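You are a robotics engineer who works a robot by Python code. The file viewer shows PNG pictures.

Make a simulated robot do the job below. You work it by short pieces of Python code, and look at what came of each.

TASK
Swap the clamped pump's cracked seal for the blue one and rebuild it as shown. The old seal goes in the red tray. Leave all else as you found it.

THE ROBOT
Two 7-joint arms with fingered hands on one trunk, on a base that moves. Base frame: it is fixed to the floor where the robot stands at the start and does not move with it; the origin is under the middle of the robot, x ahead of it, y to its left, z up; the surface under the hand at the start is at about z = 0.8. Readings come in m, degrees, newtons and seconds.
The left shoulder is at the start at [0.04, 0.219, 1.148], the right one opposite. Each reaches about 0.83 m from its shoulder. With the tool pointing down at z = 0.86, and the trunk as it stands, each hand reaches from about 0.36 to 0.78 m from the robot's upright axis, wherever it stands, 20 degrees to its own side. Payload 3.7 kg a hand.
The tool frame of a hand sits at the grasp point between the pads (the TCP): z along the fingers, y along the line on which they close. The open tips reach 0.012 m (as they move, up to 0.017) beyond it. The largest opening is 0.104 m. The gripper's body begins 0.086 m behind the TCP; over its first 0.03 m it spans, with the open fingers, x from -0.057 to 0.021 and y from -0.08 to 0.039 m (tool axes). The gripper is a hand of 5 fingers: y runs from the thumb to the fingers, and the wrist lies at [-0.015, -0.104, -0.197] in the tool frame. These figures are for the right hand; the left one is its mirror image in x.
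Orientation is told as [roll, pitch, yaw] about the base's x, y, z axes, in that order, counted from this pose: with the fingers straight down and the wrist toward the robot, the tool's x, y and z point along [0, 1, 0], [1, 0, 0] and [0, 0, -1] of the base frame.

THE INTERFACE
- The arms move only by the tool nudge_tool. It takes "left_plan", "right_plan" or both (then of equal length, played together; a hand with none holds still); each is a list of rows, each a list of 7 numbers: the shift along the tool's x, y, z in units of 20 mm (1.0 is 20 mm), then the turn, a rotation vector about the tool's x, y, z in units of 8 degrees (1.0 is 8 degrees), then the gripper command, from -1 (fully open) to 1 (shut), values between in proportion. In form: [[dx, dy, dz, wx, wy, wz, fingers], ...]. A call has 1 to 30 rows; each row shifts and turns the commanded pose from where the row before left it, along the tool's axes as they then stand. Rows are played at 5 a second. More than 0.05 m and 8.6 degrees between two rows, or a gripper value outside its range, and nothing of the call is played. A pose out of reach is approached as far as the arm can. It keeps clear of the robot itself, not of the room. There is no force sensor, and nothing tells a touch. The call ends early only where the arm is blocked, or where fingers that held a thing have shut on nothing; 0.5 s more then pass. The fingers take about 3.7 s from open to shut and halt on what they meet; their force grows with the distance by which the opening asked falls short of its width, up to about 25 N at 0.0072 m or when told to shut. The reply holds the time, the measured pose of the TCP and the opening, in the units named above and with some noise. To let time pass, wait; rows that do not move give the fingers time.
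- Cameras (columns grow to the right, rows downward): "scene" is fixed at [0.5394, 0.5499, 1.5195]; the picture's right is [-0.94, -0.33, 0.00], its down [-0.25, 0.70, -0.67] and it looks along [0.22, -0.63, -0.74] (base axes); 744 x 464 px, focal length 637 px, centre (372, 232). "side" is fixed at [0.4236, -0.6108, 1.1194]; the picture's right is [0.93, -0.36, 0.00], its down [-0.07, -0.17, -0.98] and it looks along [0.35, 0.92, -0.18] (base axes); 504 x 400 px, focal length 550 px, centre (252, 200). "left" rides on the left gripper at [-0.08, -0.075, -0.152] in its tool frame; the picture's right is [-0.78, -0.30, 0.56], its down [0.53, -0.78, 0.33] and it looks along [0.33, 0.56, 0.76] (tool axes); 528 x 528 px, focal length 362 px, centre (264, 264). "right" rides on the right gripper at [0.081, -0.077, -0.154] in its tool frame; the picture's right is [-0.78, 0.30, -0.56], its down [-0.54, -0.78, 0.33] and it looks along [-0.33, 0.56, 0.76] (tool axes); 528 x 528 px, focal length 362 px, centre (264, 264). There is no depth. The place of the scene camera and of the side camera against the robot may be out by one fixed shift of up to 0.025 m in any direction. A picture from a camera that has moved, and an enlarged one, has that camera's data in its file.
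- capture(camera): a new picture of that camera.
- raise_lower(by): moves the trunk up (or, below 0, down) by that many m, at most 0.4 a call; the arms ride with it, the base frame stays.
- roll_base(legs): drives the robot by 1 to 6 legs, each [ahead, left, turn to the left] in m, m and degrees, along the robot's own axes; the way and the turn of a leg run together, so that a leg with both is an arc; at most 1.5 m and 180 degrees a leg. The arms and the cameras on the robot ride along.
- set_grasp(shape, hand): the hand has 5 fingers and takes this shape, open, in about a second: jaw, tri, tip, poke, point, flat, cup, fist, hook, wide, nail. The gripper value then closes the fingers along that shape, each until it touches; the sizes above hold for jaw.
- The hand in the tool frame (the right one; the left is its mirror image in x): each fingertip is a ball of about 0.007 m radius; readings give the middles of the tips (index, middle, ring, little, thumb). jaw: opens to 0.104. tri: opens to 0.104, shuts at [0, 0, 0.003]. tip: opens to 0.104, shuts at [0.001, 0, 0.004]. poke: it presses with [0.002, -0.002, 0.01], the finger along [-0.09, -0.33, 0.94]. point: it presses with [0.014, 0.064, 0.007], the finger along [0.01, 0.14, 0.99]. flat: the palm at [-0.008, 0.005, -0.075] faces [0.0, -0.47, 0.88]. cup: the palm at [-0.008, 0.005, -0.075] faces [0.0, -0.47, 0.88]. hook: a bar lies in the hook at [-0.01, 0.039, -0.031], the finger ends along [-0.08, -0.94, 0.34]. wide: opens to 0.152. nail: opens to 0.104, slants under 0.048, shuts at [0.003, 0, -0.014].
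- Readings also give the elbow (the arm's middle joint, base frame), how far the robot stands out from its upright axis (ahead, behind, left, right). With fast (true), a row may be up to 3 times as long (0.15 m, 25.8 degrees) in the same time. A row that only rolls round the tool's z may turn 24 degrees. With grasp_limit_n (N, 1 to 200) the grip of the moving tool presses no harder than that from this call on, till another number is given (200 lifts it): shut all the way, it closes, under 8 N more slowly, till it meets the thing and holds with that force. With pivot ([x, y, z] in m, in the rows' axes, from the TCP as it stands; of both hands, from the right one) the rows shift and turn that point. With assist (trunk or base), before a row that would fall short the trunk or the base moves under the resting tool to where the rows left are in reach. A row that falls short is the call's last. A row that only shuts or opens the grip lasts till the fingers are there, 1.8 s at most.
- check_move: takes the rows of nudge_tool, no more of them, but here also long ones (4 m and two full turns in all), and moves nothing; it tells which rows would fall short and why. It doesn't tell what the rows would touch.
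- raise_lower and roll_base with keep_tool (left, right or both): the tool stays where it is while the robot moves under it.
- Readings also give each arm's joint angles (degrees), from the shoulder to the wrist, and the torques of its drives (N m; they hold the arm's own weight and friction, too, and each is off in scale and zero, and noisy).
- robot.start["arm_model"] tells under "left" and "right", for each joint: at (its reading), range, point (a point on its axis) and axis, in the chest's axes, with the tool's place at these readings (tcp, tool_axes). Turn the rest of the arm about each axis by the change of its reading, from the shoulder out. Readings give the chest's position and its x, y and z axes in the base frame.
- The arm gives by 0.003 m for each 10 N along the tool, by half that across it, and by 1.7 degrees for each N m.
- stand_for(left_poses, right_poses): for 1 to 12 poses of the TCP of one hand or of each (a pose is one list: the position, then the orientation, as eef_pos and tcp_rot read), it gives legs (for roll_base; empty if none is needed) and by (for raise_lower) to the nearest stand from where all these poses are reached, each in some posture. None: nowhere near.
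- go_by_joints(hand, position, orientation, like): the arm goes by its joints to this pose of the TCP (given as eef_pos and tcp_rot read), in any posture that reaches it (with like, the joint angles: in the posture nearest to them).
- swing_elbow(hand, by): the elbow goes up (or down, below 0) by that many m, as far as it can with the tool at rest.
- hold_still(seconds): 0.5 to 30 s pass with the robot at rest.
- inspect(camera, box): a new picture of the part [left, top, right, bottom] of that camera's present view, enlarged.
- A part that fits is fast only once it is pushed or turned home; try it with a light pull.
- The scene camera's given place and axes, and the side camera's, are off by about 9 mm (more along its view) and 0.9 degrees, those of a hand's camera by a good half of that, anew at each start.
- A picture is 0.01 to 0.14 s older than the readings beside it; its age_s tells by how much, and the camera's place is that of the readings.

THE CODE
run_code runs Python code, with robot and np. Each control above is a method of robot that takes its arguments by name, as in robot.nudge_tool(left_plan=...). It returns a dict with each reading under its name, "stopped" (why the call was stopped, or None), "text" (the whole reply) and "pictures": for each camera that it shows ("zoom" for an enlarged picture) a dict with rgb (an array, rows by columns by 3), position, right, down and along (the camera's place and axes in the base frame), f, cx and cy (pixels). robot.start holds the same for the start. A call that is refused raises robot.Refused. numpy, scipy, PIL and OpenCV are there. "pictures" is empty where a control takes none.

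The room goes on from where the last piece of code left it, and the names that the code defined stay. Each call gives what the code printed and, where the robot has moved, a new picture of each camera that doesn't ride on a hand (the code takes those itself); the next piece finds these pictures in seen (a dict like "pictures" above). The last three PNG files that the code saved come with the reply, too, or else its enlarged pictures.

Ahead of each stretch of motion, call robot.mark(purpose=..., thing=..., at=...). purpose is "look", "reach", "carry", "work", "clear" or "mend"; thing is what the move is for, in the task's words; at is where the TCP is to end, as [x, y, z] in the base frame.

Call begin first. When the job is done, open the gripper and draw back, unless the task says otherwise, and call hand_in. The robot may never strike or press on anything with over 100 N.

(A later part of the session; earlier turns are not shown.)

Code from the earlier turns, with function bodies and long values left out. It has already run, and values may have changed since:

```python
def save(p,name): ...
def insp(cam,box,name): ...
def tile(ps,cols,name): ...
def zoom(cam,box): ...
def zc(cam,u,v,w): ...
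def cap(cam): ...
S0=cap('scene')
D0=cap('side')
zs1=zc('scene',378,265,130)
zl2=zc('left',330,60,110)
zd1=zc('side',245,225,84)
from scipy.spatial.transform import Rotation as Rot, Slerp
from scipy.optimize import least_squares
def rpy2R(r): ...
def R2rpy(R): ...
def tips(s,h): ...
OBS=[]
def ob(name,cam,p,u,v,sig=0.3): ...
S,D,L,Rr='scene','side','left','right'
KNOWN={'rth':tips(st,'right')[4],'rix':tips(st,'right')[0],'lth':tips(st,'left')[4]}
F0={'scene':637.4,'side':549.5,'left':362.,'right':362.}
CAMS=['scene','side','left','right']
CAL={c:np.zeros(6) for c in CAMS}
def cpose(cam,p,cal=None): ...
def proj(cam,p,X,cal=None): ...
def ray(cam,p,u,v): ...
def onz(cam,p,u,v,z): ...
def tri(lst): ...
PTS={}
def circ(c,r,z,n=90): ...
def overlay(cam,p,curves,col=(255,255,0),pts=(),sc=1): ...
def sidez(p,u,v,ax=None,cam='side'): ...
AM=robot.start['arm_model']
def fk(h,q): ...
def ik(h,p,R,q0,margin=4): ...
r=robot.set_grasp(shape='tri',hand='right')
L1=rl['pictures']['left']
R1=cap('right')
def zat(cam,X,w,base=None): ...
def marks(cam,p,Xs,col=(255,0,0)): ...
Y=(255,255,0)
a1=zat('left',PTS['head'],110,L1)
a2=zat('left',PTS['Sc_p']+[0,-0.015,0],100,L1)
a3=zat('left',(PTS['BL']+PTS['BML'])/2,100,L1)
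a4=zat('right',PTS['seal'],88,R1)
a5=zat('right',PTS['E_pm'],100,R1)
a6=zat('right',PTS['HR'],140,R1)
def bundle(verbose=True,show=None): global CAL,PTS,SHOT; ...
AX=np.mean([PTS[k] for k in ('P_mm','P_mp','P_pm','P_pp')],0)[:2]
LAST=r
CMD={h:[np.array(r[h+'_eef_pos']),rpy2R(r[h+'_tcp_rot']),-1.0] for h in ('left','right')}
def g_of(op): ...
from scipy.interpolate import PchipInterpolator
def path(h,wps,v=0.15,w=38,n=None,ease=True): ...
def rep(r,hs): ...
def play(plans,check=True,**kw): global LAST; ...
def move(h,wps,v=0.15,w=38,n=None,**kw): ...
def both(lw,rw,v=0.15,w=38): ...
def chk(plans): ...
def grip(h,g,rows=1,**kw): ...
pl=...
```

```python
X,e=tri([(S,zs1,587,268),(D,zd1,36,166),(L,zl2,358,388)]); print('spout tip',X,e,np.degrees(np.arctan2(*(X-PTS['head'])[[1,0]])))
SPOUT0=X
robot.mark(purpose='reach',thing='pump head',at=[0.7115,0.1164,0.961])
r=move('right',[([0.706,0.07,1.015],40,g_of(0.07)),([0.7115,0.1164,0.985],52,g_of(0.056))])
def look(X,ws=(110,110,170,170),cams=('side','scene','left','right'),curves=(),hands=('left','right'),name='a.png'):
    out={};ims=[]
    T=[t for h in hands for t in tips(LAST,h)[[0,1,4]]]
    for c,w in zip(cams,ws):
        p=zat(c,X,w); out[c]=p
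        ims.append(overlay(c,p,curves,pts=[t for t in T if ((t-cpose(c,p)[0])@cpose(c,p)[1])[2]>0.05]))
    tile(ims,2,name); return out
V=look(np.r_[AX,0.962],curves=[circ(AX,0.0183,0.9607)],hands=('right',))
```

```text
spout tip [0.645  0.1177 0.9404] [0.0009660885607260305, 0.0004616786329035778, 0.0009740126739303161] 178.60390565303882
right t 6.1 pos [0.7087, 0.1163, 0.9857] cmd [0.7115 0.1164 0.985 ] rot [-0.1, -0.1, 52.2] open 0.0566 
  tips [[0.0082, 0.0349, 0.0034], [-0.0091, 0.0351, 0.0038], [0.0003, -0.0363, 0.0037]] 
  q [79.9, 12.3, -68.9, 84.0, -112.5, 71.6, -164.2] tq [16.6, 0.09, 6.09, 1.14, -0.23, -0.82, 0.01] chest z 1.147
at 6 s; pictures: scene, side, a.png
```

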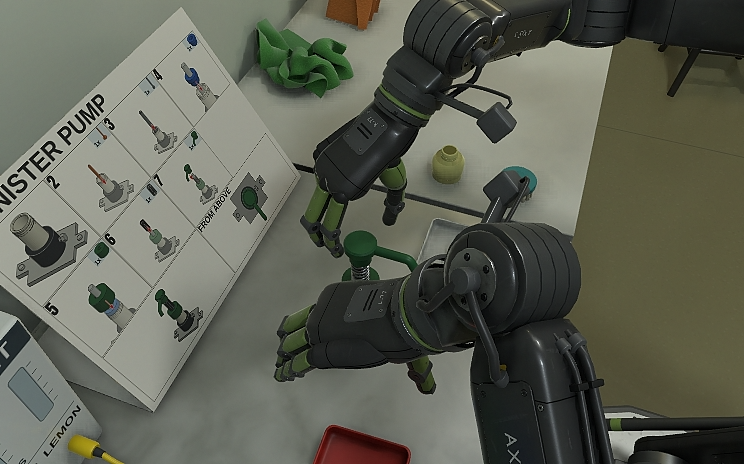

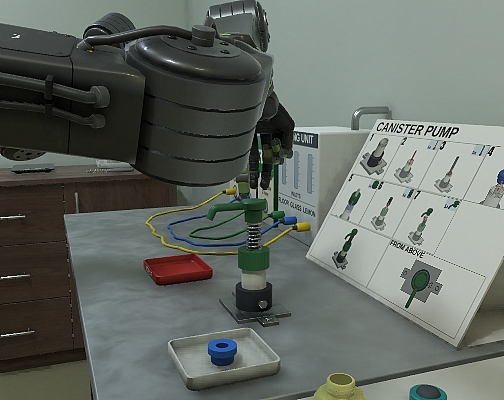

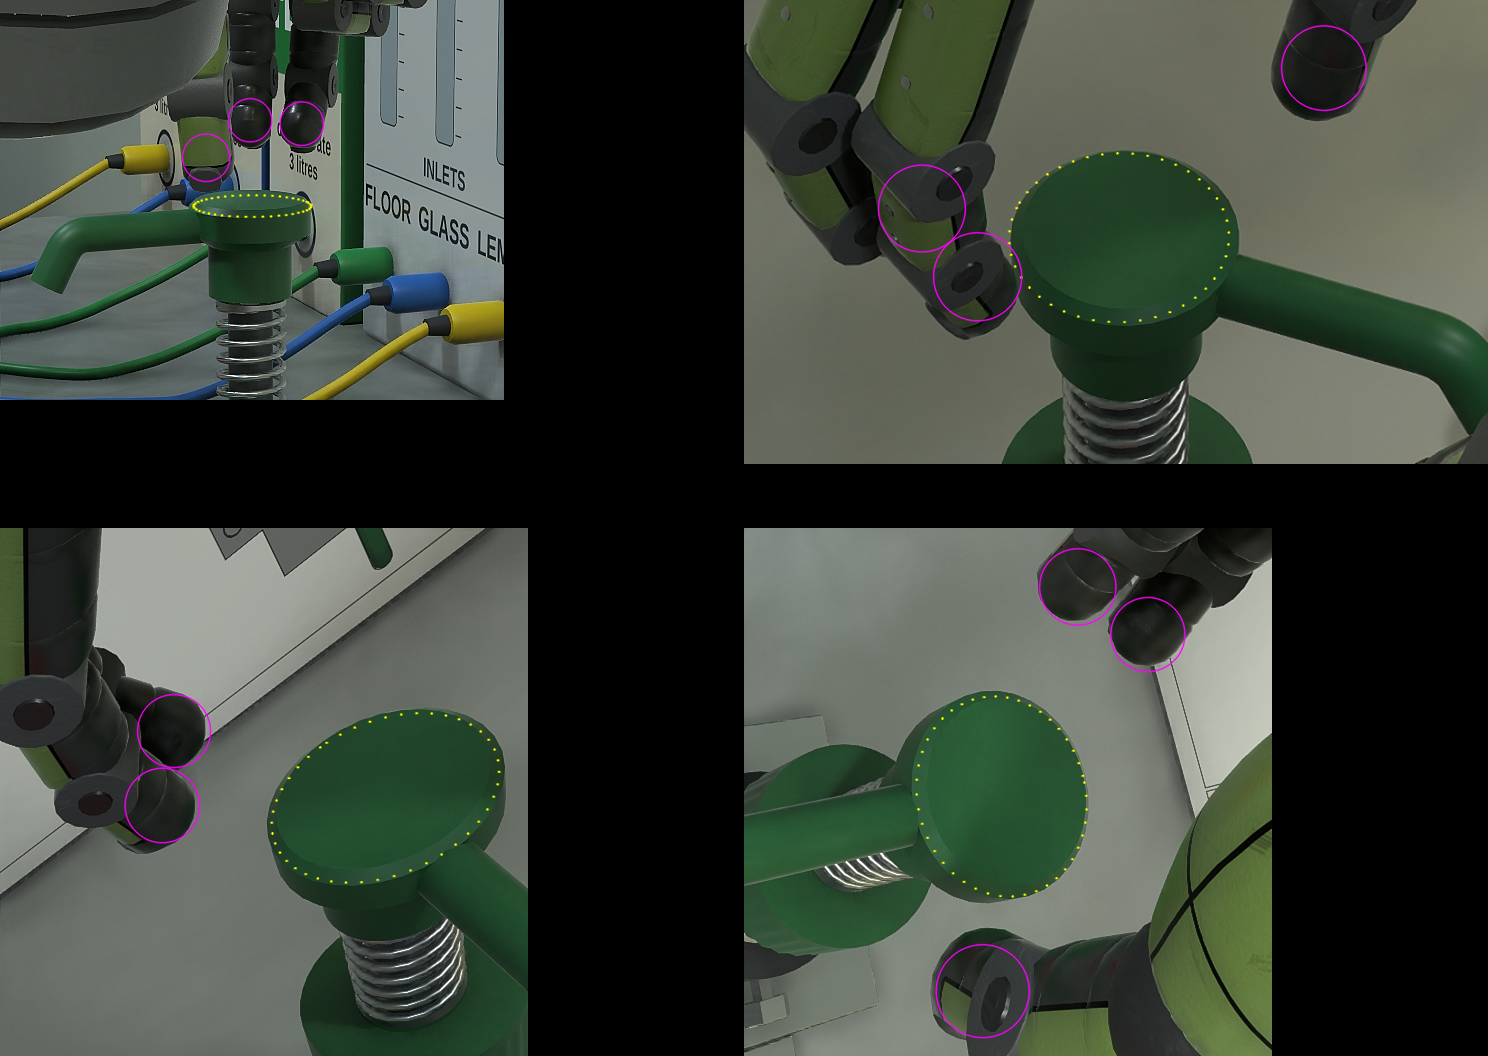

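```python
def sync(h,rot=False):
    CMD[h][0]=np.array(LAST[h+'_eef_pos'])
    if rot: CMD[h][1]=rpy2R(LAST[h+'_tcp_rot'])
sync('right')
r=move('right',[([0.7113,0.1166,0.9595],None,g_of(0.050))],v=0.06)
r=grip('right',1.0)
V=look(np.r_[AX,0.95],curves=[circ(AX,0.019,0.9607)],hands=('right',))
HEADGRIP=dict(r=r,V=V,cmd=[x.copy() if hasattr(x,'copy') else x for x in CMD['right']])
```

```text
right t 7.3 pos [0.7134, 0.1168, 0.9592] cmd [0.7113 0.1166 0.9595] rot [-0.1, -0.1, 52.2] open 0.0493 
  tips [[0.0086, 0.0324, 0.0044], [-0.0089, 0.0321, 0.0029], [0.0001, -0.0334, 0.003]] 
  q [77.7, 12.4, -70.3, 83.3, -114.0, 69.0, -164.8] tq [16.39, 0.11, 6.59, 1.91, -0.2, -0.9, -0.02] chest z 1.147
right t 9.2 pos [0.7132, 0.117, 0.9593] cmd [0.7113 0.1166 0.9595] rot [-0.1, -0.1, 52.2] open 0.028 
  tips [[0.0086, 0.0212, 0.0048], [-0.0085, 0.0208, 0.0043], [-0.0008, -0.0246, 0.0031]] 
  q [77.7, 12.4, -70.3, 83.3, -114.0, 69.0, -164.8] tq [16.9, -0.19, 6.74, 1.47, -0.22, -0.91, -0.05] chest z 1.147
at 9 s; pictures: scene, side, a.png
```

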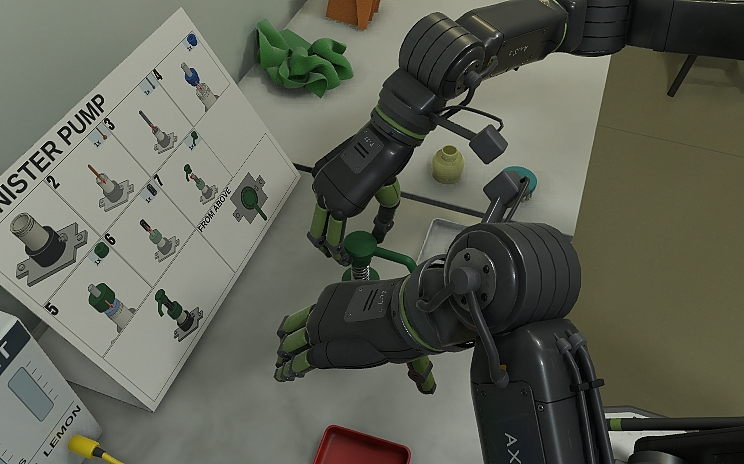

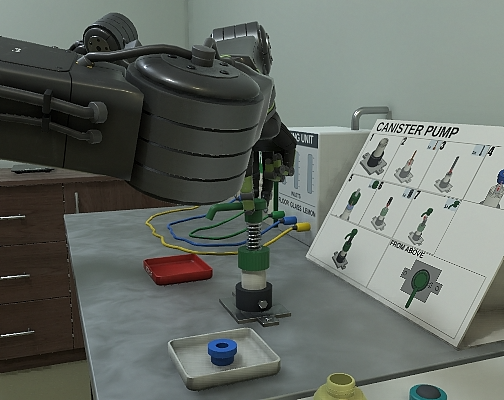

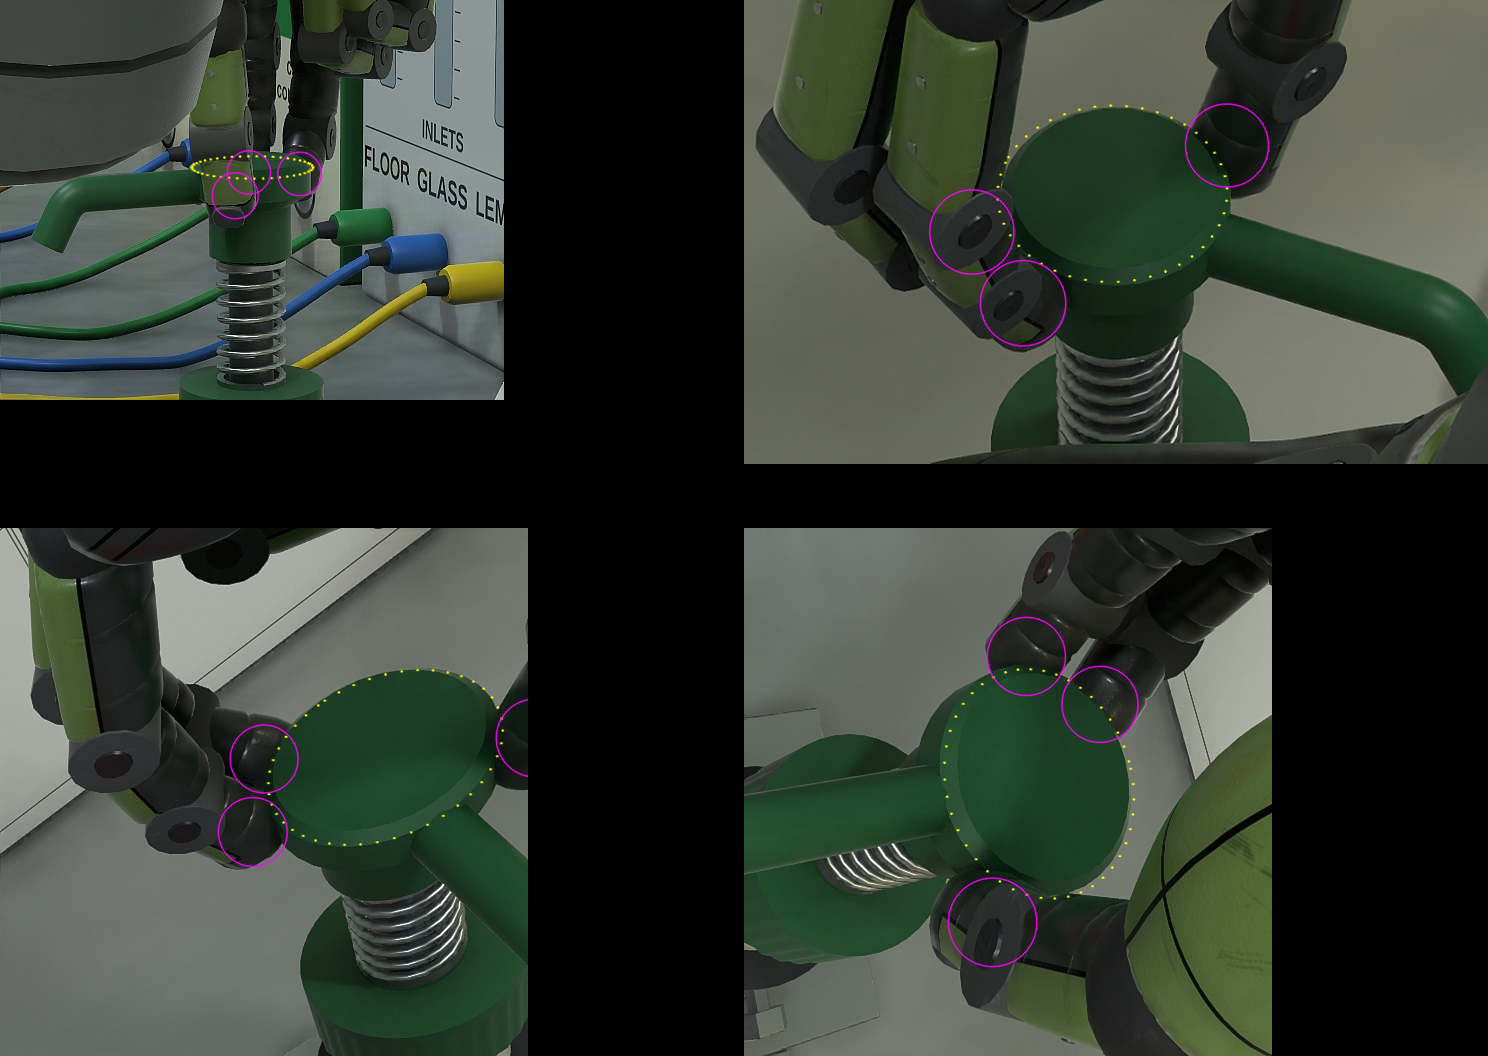

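```python
CMD['right'][0]=np.array([0.7133,0.1169,0.9593]); HEADGRIP['cmd'][0]=CMD['right'][0].copy()
robot.mark(purpose='work',thing='pump head',at=[0.7128,0.1169,0.975])
r=move('right',[([0.7128,0.1169,0.975],None,None)],v=0.02)
V=look(np.r_[AX,0.945],hands=('right',))
```

```text
right t 10.7 pos [0.7127, 0.1148, 0.9743] cmd [0.7128 0.1169 0.975 ] rot [-0.1, -0.1, 52.2] open 0.028 
  tips [[0.0078, 0.0207, 0.0041], [-0.0085, 0.0208, 0.0043], [-0.0008, -0.0246, 0.0031]] 
  q [79.3, 12.2, -69.6, 83.0, -112.7, 70.3, -164.9] tq [17.29, -0.53, 6.98, 1.42, -0.16, -0.83, -0.03] chest z 1.147
at 11 s; pictures: scene, side, a.png
```

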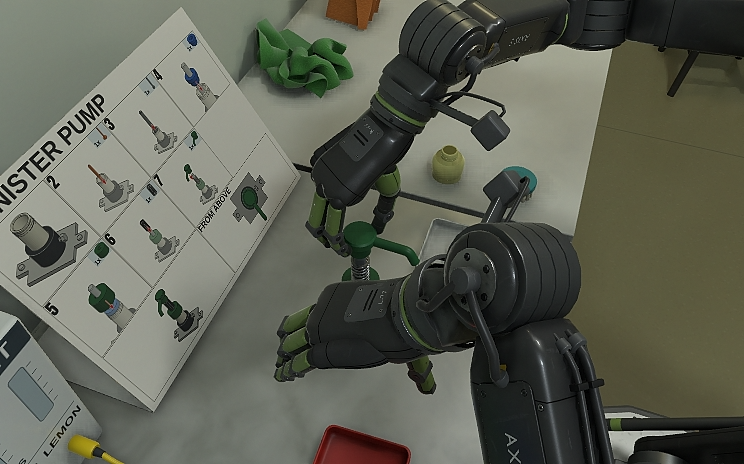

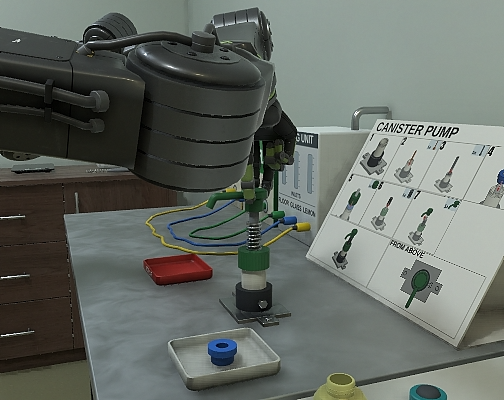

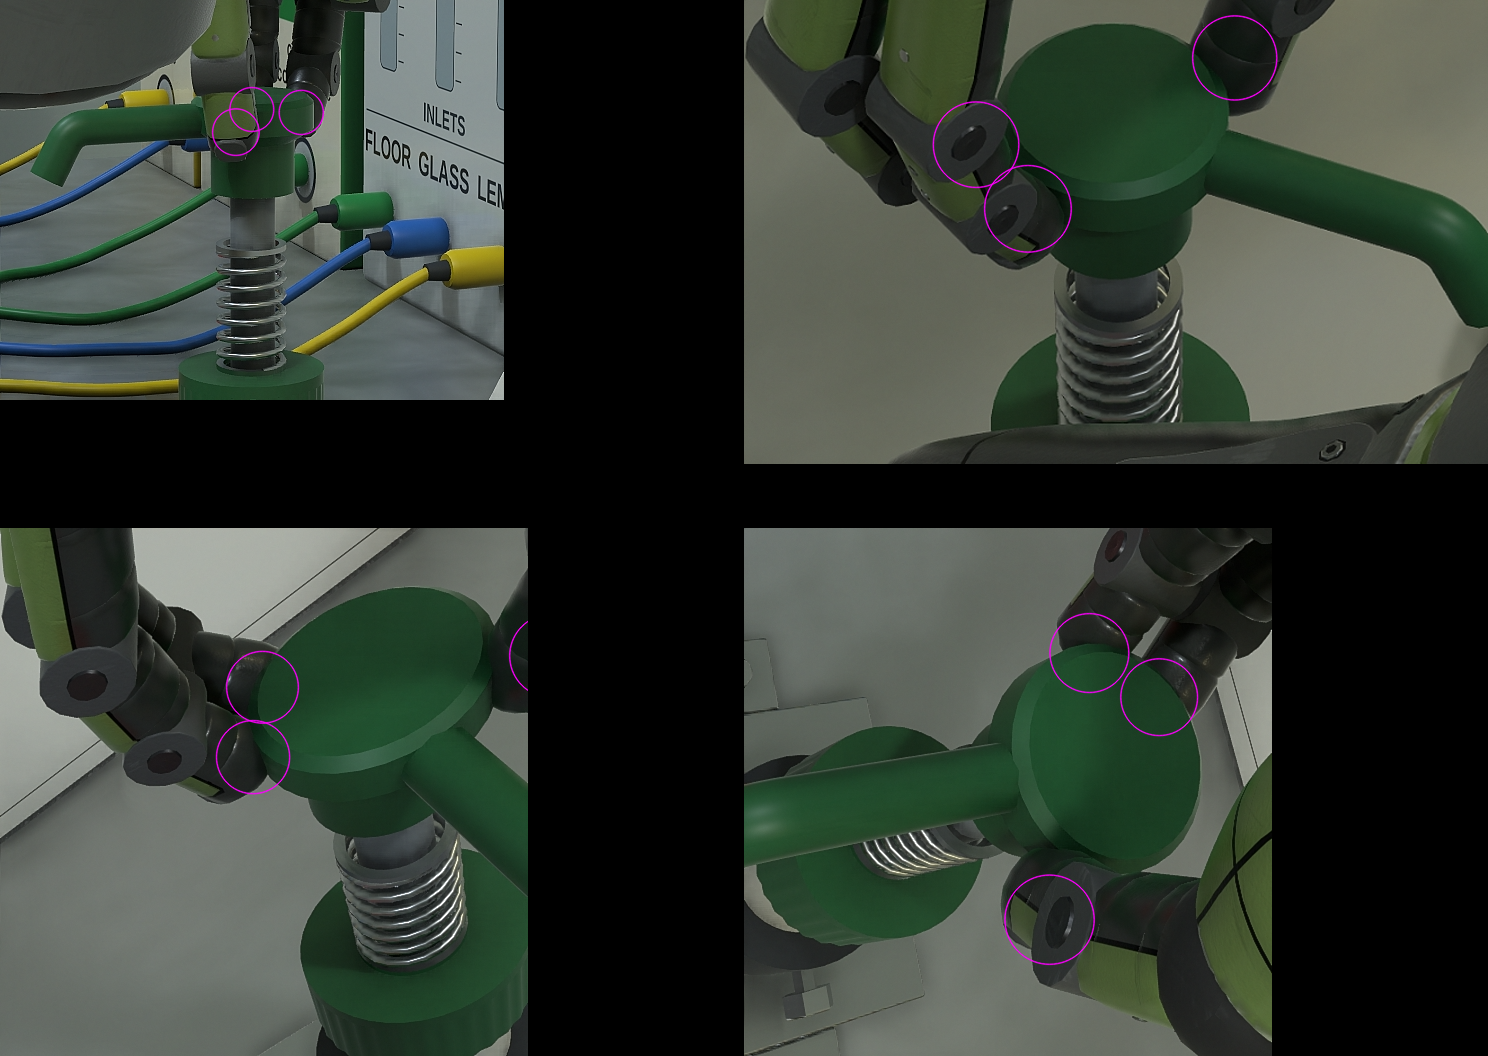

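```python
robot.mark(purpose='work',thing='pump head',at=[0.7128,0.1175,0.992])
r=move('right',[([0.7128,0.118,0.992],None,None)],v=0.03)
V=look(np.r_[AX,0.96],hands=('right',))
```

```text
right t 12.0 pos [0.7126, 0.1173, 0.9893] cmd [0.7128 0.118  0.992 ] rot [-0.1, 0.0, 52.2] open 0.0274 
  tips [[0.0095, 0.0207, 0.0037], [-0.008, 0.0201, 0.0033], [-0.0008, -0.0246, 0.0031]] 
  q [80.9, 11.8, -69.0, 82.9, -111.6, 71.6, -164.6] tq [19.32, 0.12, 8.35, 2.15, -0.29, -1.54, 0.04] chest z 1.1466
at 12 s; pictures: scene, side, a.png
```

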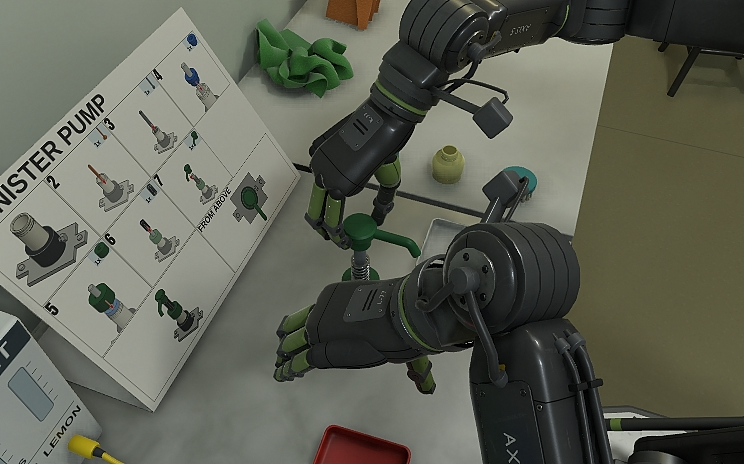

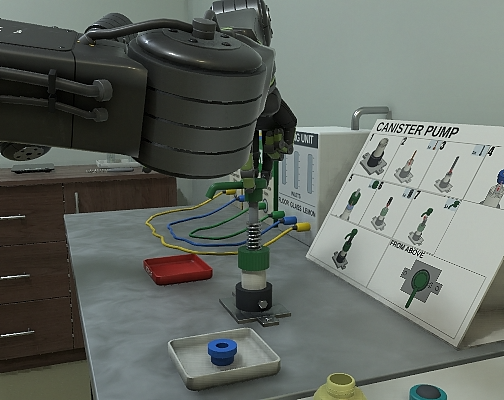

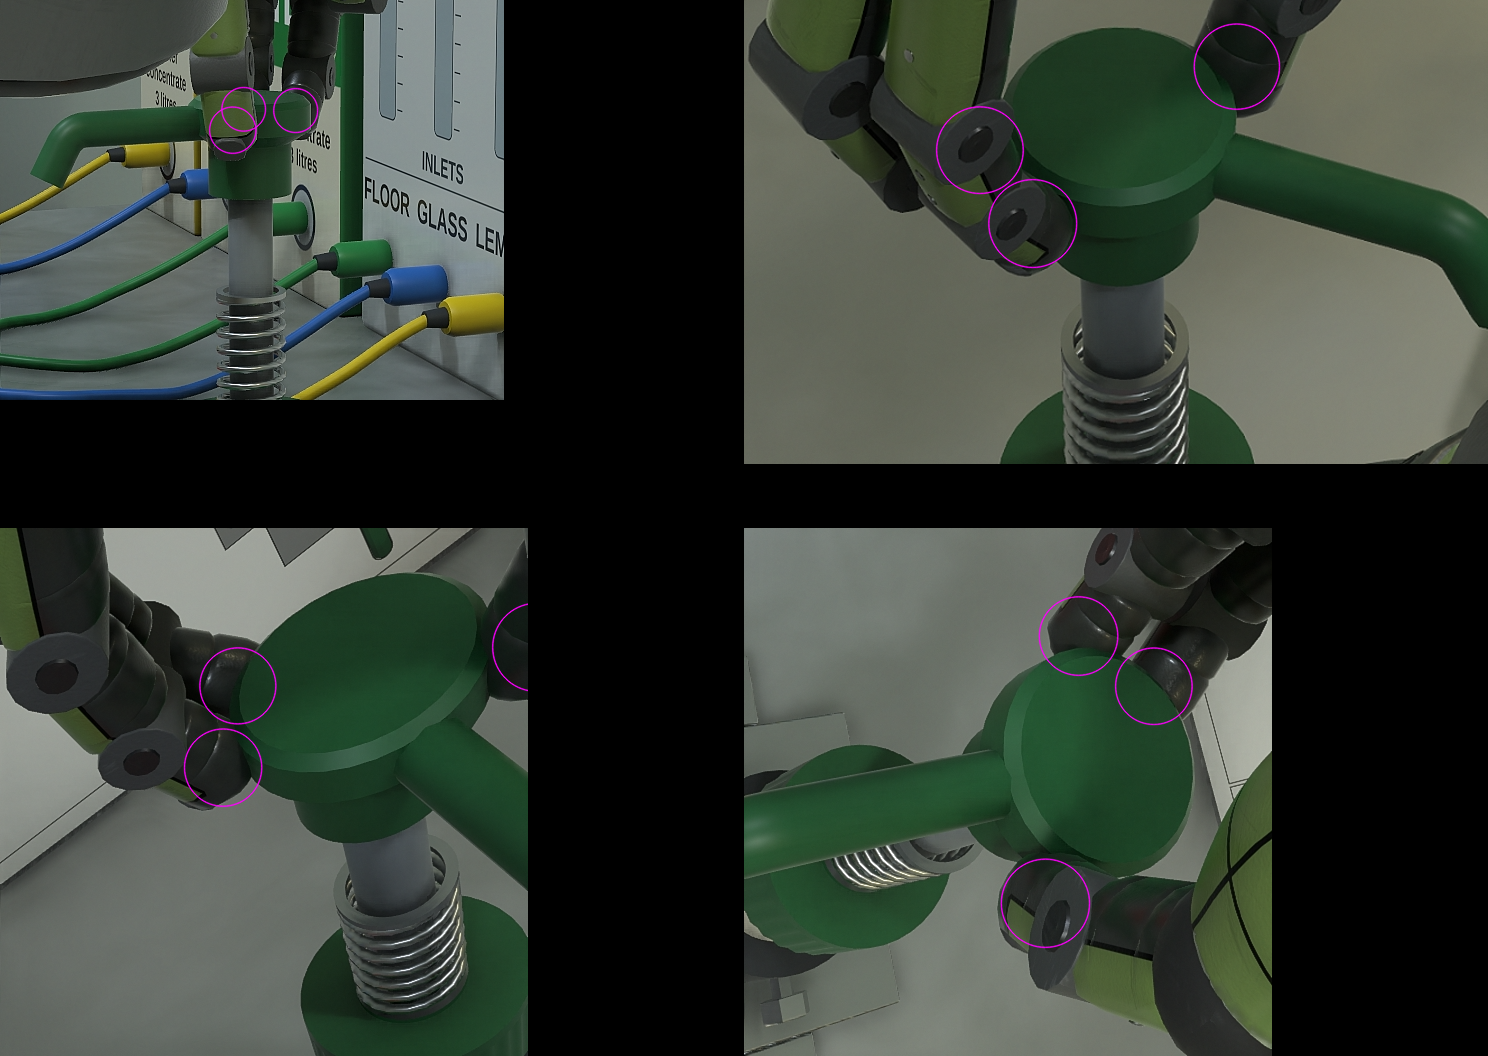

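```python
robot.mark(purpose='work',thing='pump head',at=[0.7128,0.1175,1.004])
r=move('right',[([0.7128,0.118,1.004],None,None)],v=0.02)
V=look(np.r_[AX,0.965],hands=('right',))
```

```text
right t 13.5 pos [0.7138, 0.1169, 1.004] cmd [0.7128 0.118  1.004 ] rot [-0.1, -0.1, 52.2] open 0.0268 
  tips [[0.0094, 0.0205, 0.0041], [-0.008, 0.0201, 0.0033], [0.0004, -0.0249, 0.0027]] 
  q [82.4, 11.5, -68.3, 82.2, -110.5, 72.7, -164.9] tq [17.06, -0.18, 6.49, 1.67, -0.22, -0.83, -0.01] chest z 1.1459
at 13 s; pictures: scene, side, a.png
```

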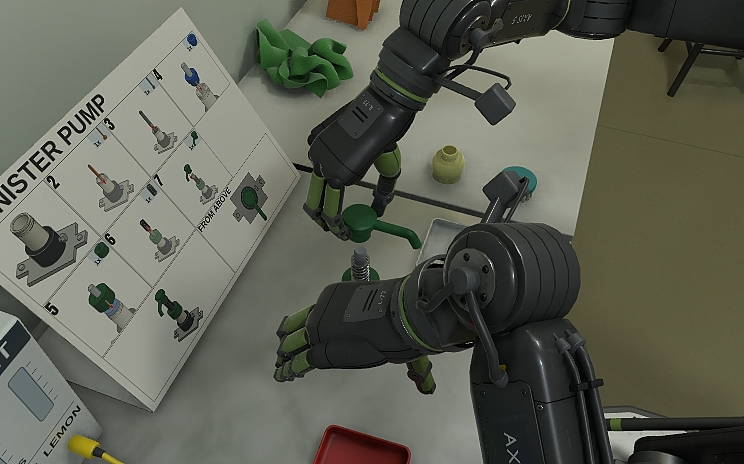

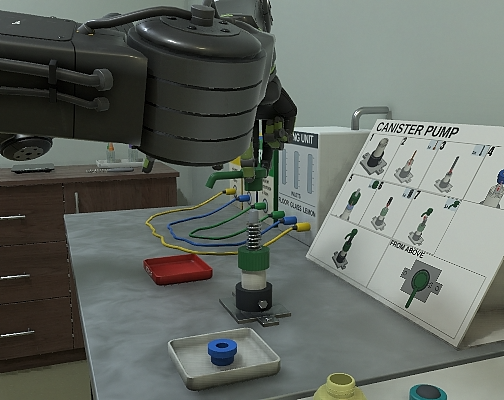

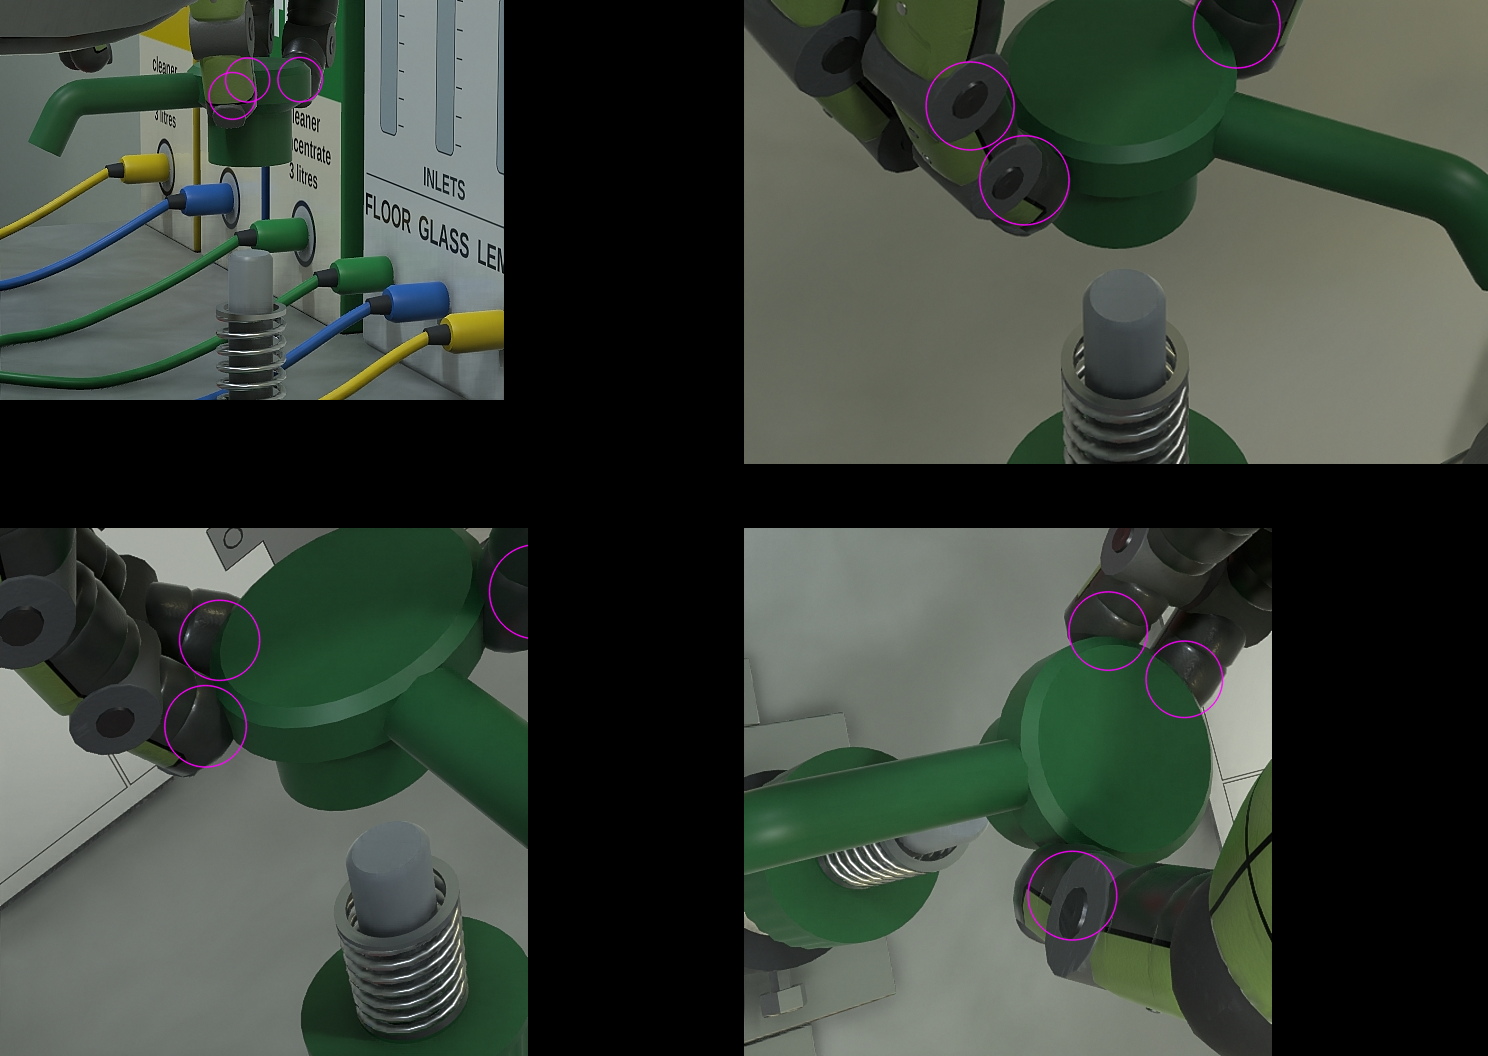

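```python
HEADFREE=dict(r=LAST,V=V,cmd=[x.copy() if hasattr(x,'copy') else x for x in CMD['right']])
ROD,e=tri([(D,V['side'],250,253),(S,V['scene'],1124-744,295),(L,V['left'],387,848-528)]); print('rod top',ROD,e)
ob('rod0',D,V['side'],250,253);ob('rod0',S,V['scene'],380,295);ob('rod0',L,V['left'],387,320)
robot.mark(purpose='reach',thing='spring',at=[0.7115,0.1165,0.926])
LAST=robot.set_grasp(shape='tri',hand='left')
pl=both([([0.66,0.25,0.998],-8,g_of(0.09)),([0.705,0.135,0.99],-30,g_of(0.055)),([0.7115,0.1165,0.965],-35,g_of(0.045))],
        [([0.715,0.06,1.025],44,None),([0.74,-0.2,1.05],5,None)],v=0.16)
chk(pl)
```

```text
rod top [0.7115 0.1166 0.9488] [0.00024024244736118731, 0.0001908681659373324, 0.0003907043201784608]
every row is in reach
left fingertips at the last pose, as now bent (base frame): [[0.754, 0.076, 0.963], [0.764, 0.089, 0.962], [0.719, 0.14, 1.017], [0.724, 0.15, 1.021], [0.663, 0.15, 0.964]]
right fingertips at the last pose, as now bent (base frame): [[0.759, -0.19, 1.045], [0.761, -0.208, 1.045], [0.738, -0.226, 1.115], [0.737, -0.238, 1.12], [0.715, -0.203, 1.046]]
at 14 s; pictures: scene, side
```

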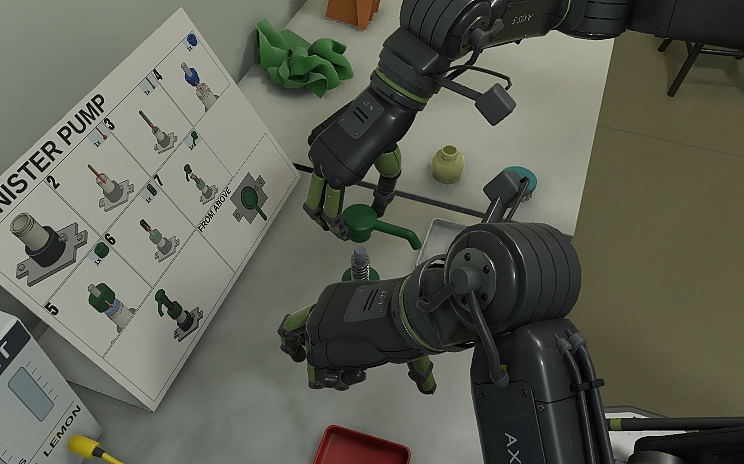

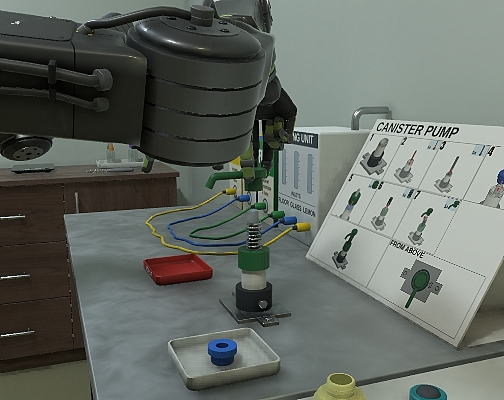

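```python
d=[np.linalg.norm((a[0]+a[1]@[-.08,-.075,-.152])-(b[0]+b[1]@[.081,-.077,-.154])) for a,b in zip(pl['left'][1],pl['right'][1])]
print(np.round(d,3))
assert min(d)>0.085
r=play(pl)
AX=np.array([0.7117,0.1166])
V=look(np.r_[AX,0.935],ws=(110,110,200,400),curves=[circ(AX,0.011,0.9324),circ(AX,0.023,0.8905)],hands=('left',))
```

```text
[0.1   0.114 0.126 0.135 0.144 0.153 0.163 0.175 0.189 0.206 0.229 0.242]
left t 17.9 pos [0.7114, 0.1147, 0.9635] cmd [0.7115 0.1165 0.965 ] rot [0.0, 0.3, -34.8] open 0.0451 
  tips [[-0.0091, 0.0302, 0.004], [0.0076, 0.0294, 0.0044], [0.0, -0.0315, 0.0025]] 
  q [62.3, 28.9, -48.9, 101.4, 54.8, -84.7, 20.3] tq [22.42, 1.02, 6.94, 1.84, -0.15, 0.85, -0.06] chest z 1.1488
right t 17.9 pos [0.7401, -0.2013, 1.0487] cmd [ 0.74 -0.2   1.05] rot [0.1, 0.2, 5.1] open 0.0274 
  tips [[0.0094, 0.0205, 0.0041], [-0.0094, 0.0193, 0.0042], [0.0004, -0.0249, 0.0027]] 
  q [83.1, 49.4, -61.4, 98.3, -115.2, 84.8, -141.9] tq [15.0, 1.12, 6.49, 0.29, -0.52, -0.71, 0.01] chest z 1.1488
at 18 s; pictures: scene, side, a.png
```

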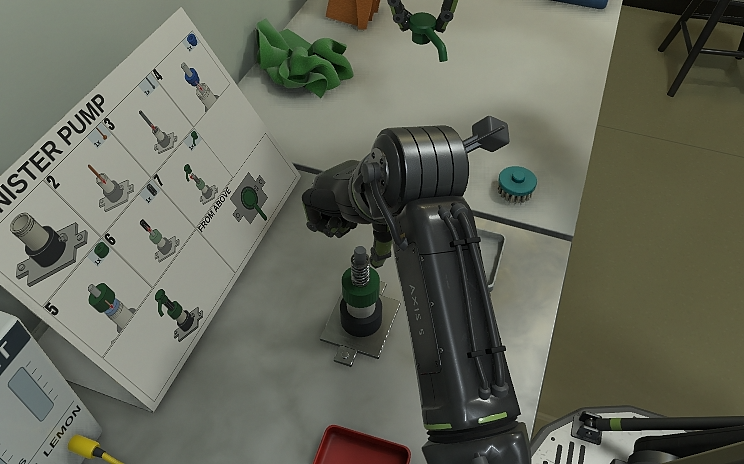

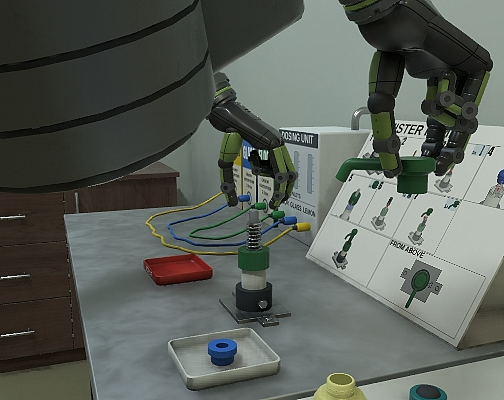

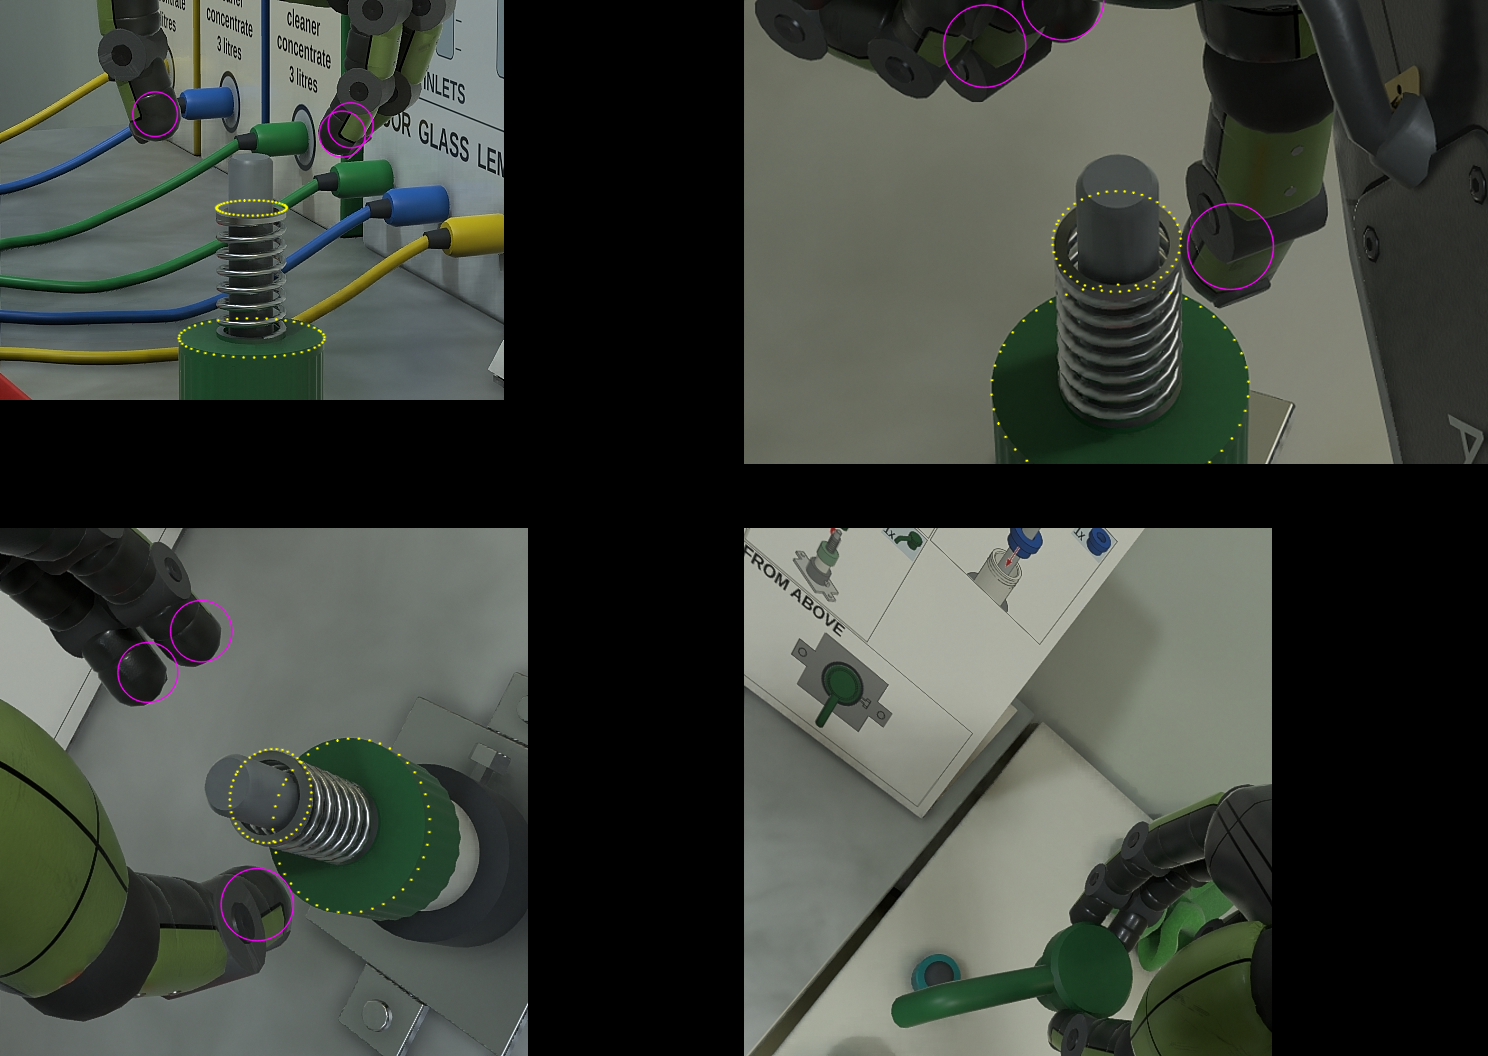

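```python
CMD['left'][0]=CMD['left'][0]+np.array([0,-0.001,-0.001])
r=move('left',[([AX[0],AX[1],0.925],None,g_of(0.036))],v=0.07)
r=grip('left',1.0,grasp_limit_n=9)
V=look(np.r_[AX,0.925],ws=(110,110,200),cams=('side','scene','left'),curves=[circ(AX,0.011,0.9324)],hands=('left',))
SPRGRIP=dict(r=r,V=V)
```

```text
left t 19.2 pos [0.7113, 0.1165, 0.9256] cmd [0.7117 0.1166 0.925 ] rot [0.0, 0.3, -34.8] open 0.0361 
  tips [[-0.0088, 0.0248, 0.003], [0.009, 0.0249, 0.0041], [0.0, -0.0255, 0.0029]] 
  q [57.9, 29.6, -50.3, 101.4, 51.8, -80.4, 19.7] tq [22.12, 1.72, 6.98, 1.43, -0.13, 0.96, -0.19] chest z 1.1488
left t 21.1 pos [0.711, 0.1182, 0.9262] cmd [0.7117 0.1166 0.925 ] rot [0.0, 0.3, -34.8] open 0.0159 
  tips [[-0.0093, 0.0127, 0.004], [0.0086, 0.0126, 0.0045], [0.0004, -0.0166, 0.0028]] 
  q [58.0, 29.7, -50.3, 101.3, 51.9, -80.5, 19.5] tq [21.22, 1.52, 6.69, 1.93, -0.23, 0.88, -0.12] chest z 1.1488
at 21 s; pictures: scene, side, a.png
```

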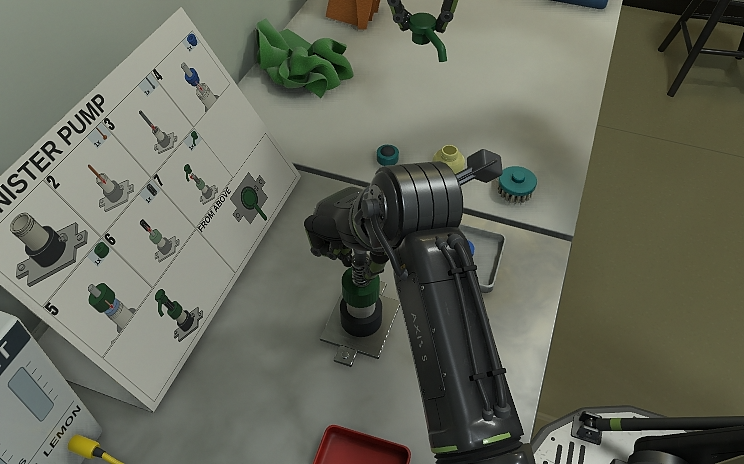

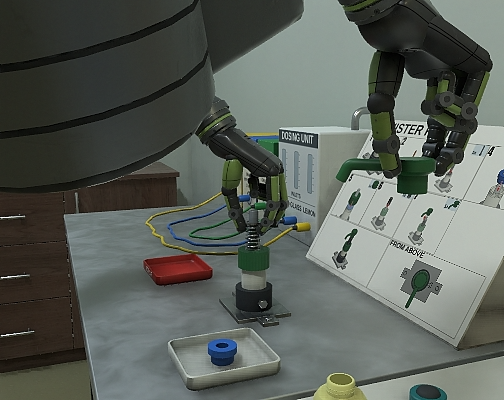

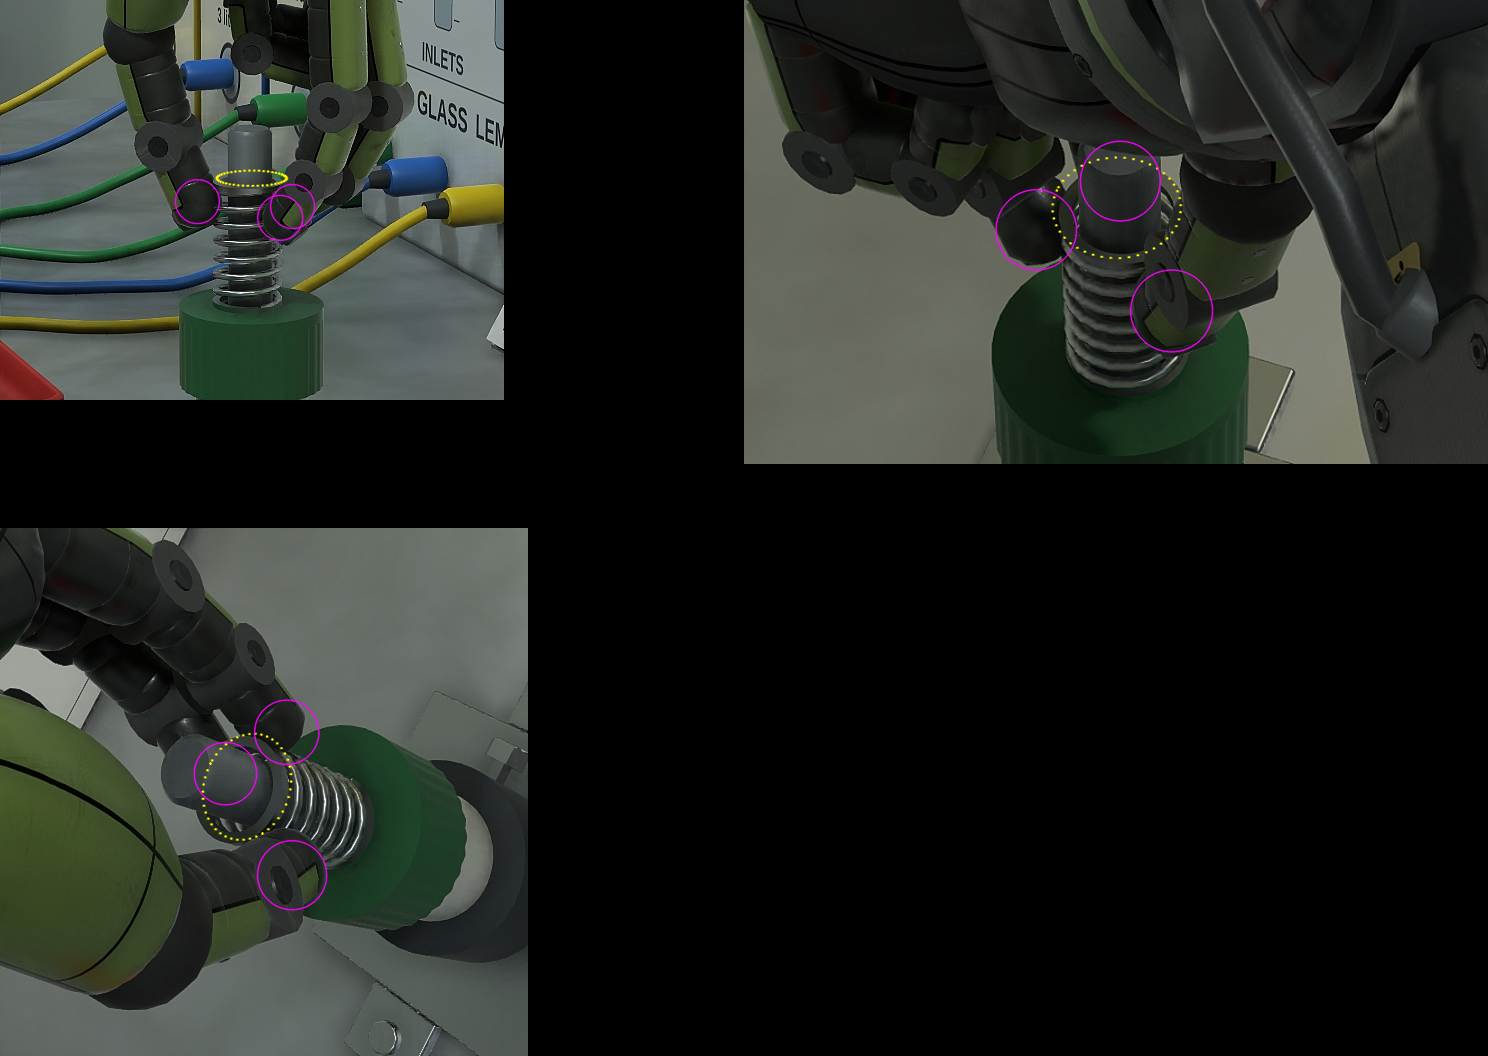

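```python
SPR_AT=np.array([0.61,0.195])
robot.mark(purpose='carry',thing='spring',at=[0.61,0.195,0.835])
r=move('left',[([AX[0]+0.0012,AX[1]-0.001,0.932],None,None),([AX[0]+0.0012,AX[1]-0.001,0.998],None,None)],v=0.07)
V=look(np.r_[AX,0.97],ws=(110,110,200),cams=('side','scene','left'),hands=('left',))
SPRFREE=dict(r=r,V=V)
```

```text
left t 22.9 pos [0.712, 0.1159, 0.9992] cmd [0.7129 0.1156 0.998 ] rot [0.0, 0.3, -34.8] open 0.0154 
  tips [[-0.0093, 0.0127, 0.004], [0.0086, 0.0126, 0.0045], [0.0004, -0.0166, 0.0028]] 
  q [66.3, 27.7, -47.2, 100.4, 57.2, -88.6, 20.4] tq [22.67, 0.67, 6.69, 1.29, -0.17, 0.87, -0.12] chest z 1.1488
at 23 s; pictures: scene, side, a.png
```

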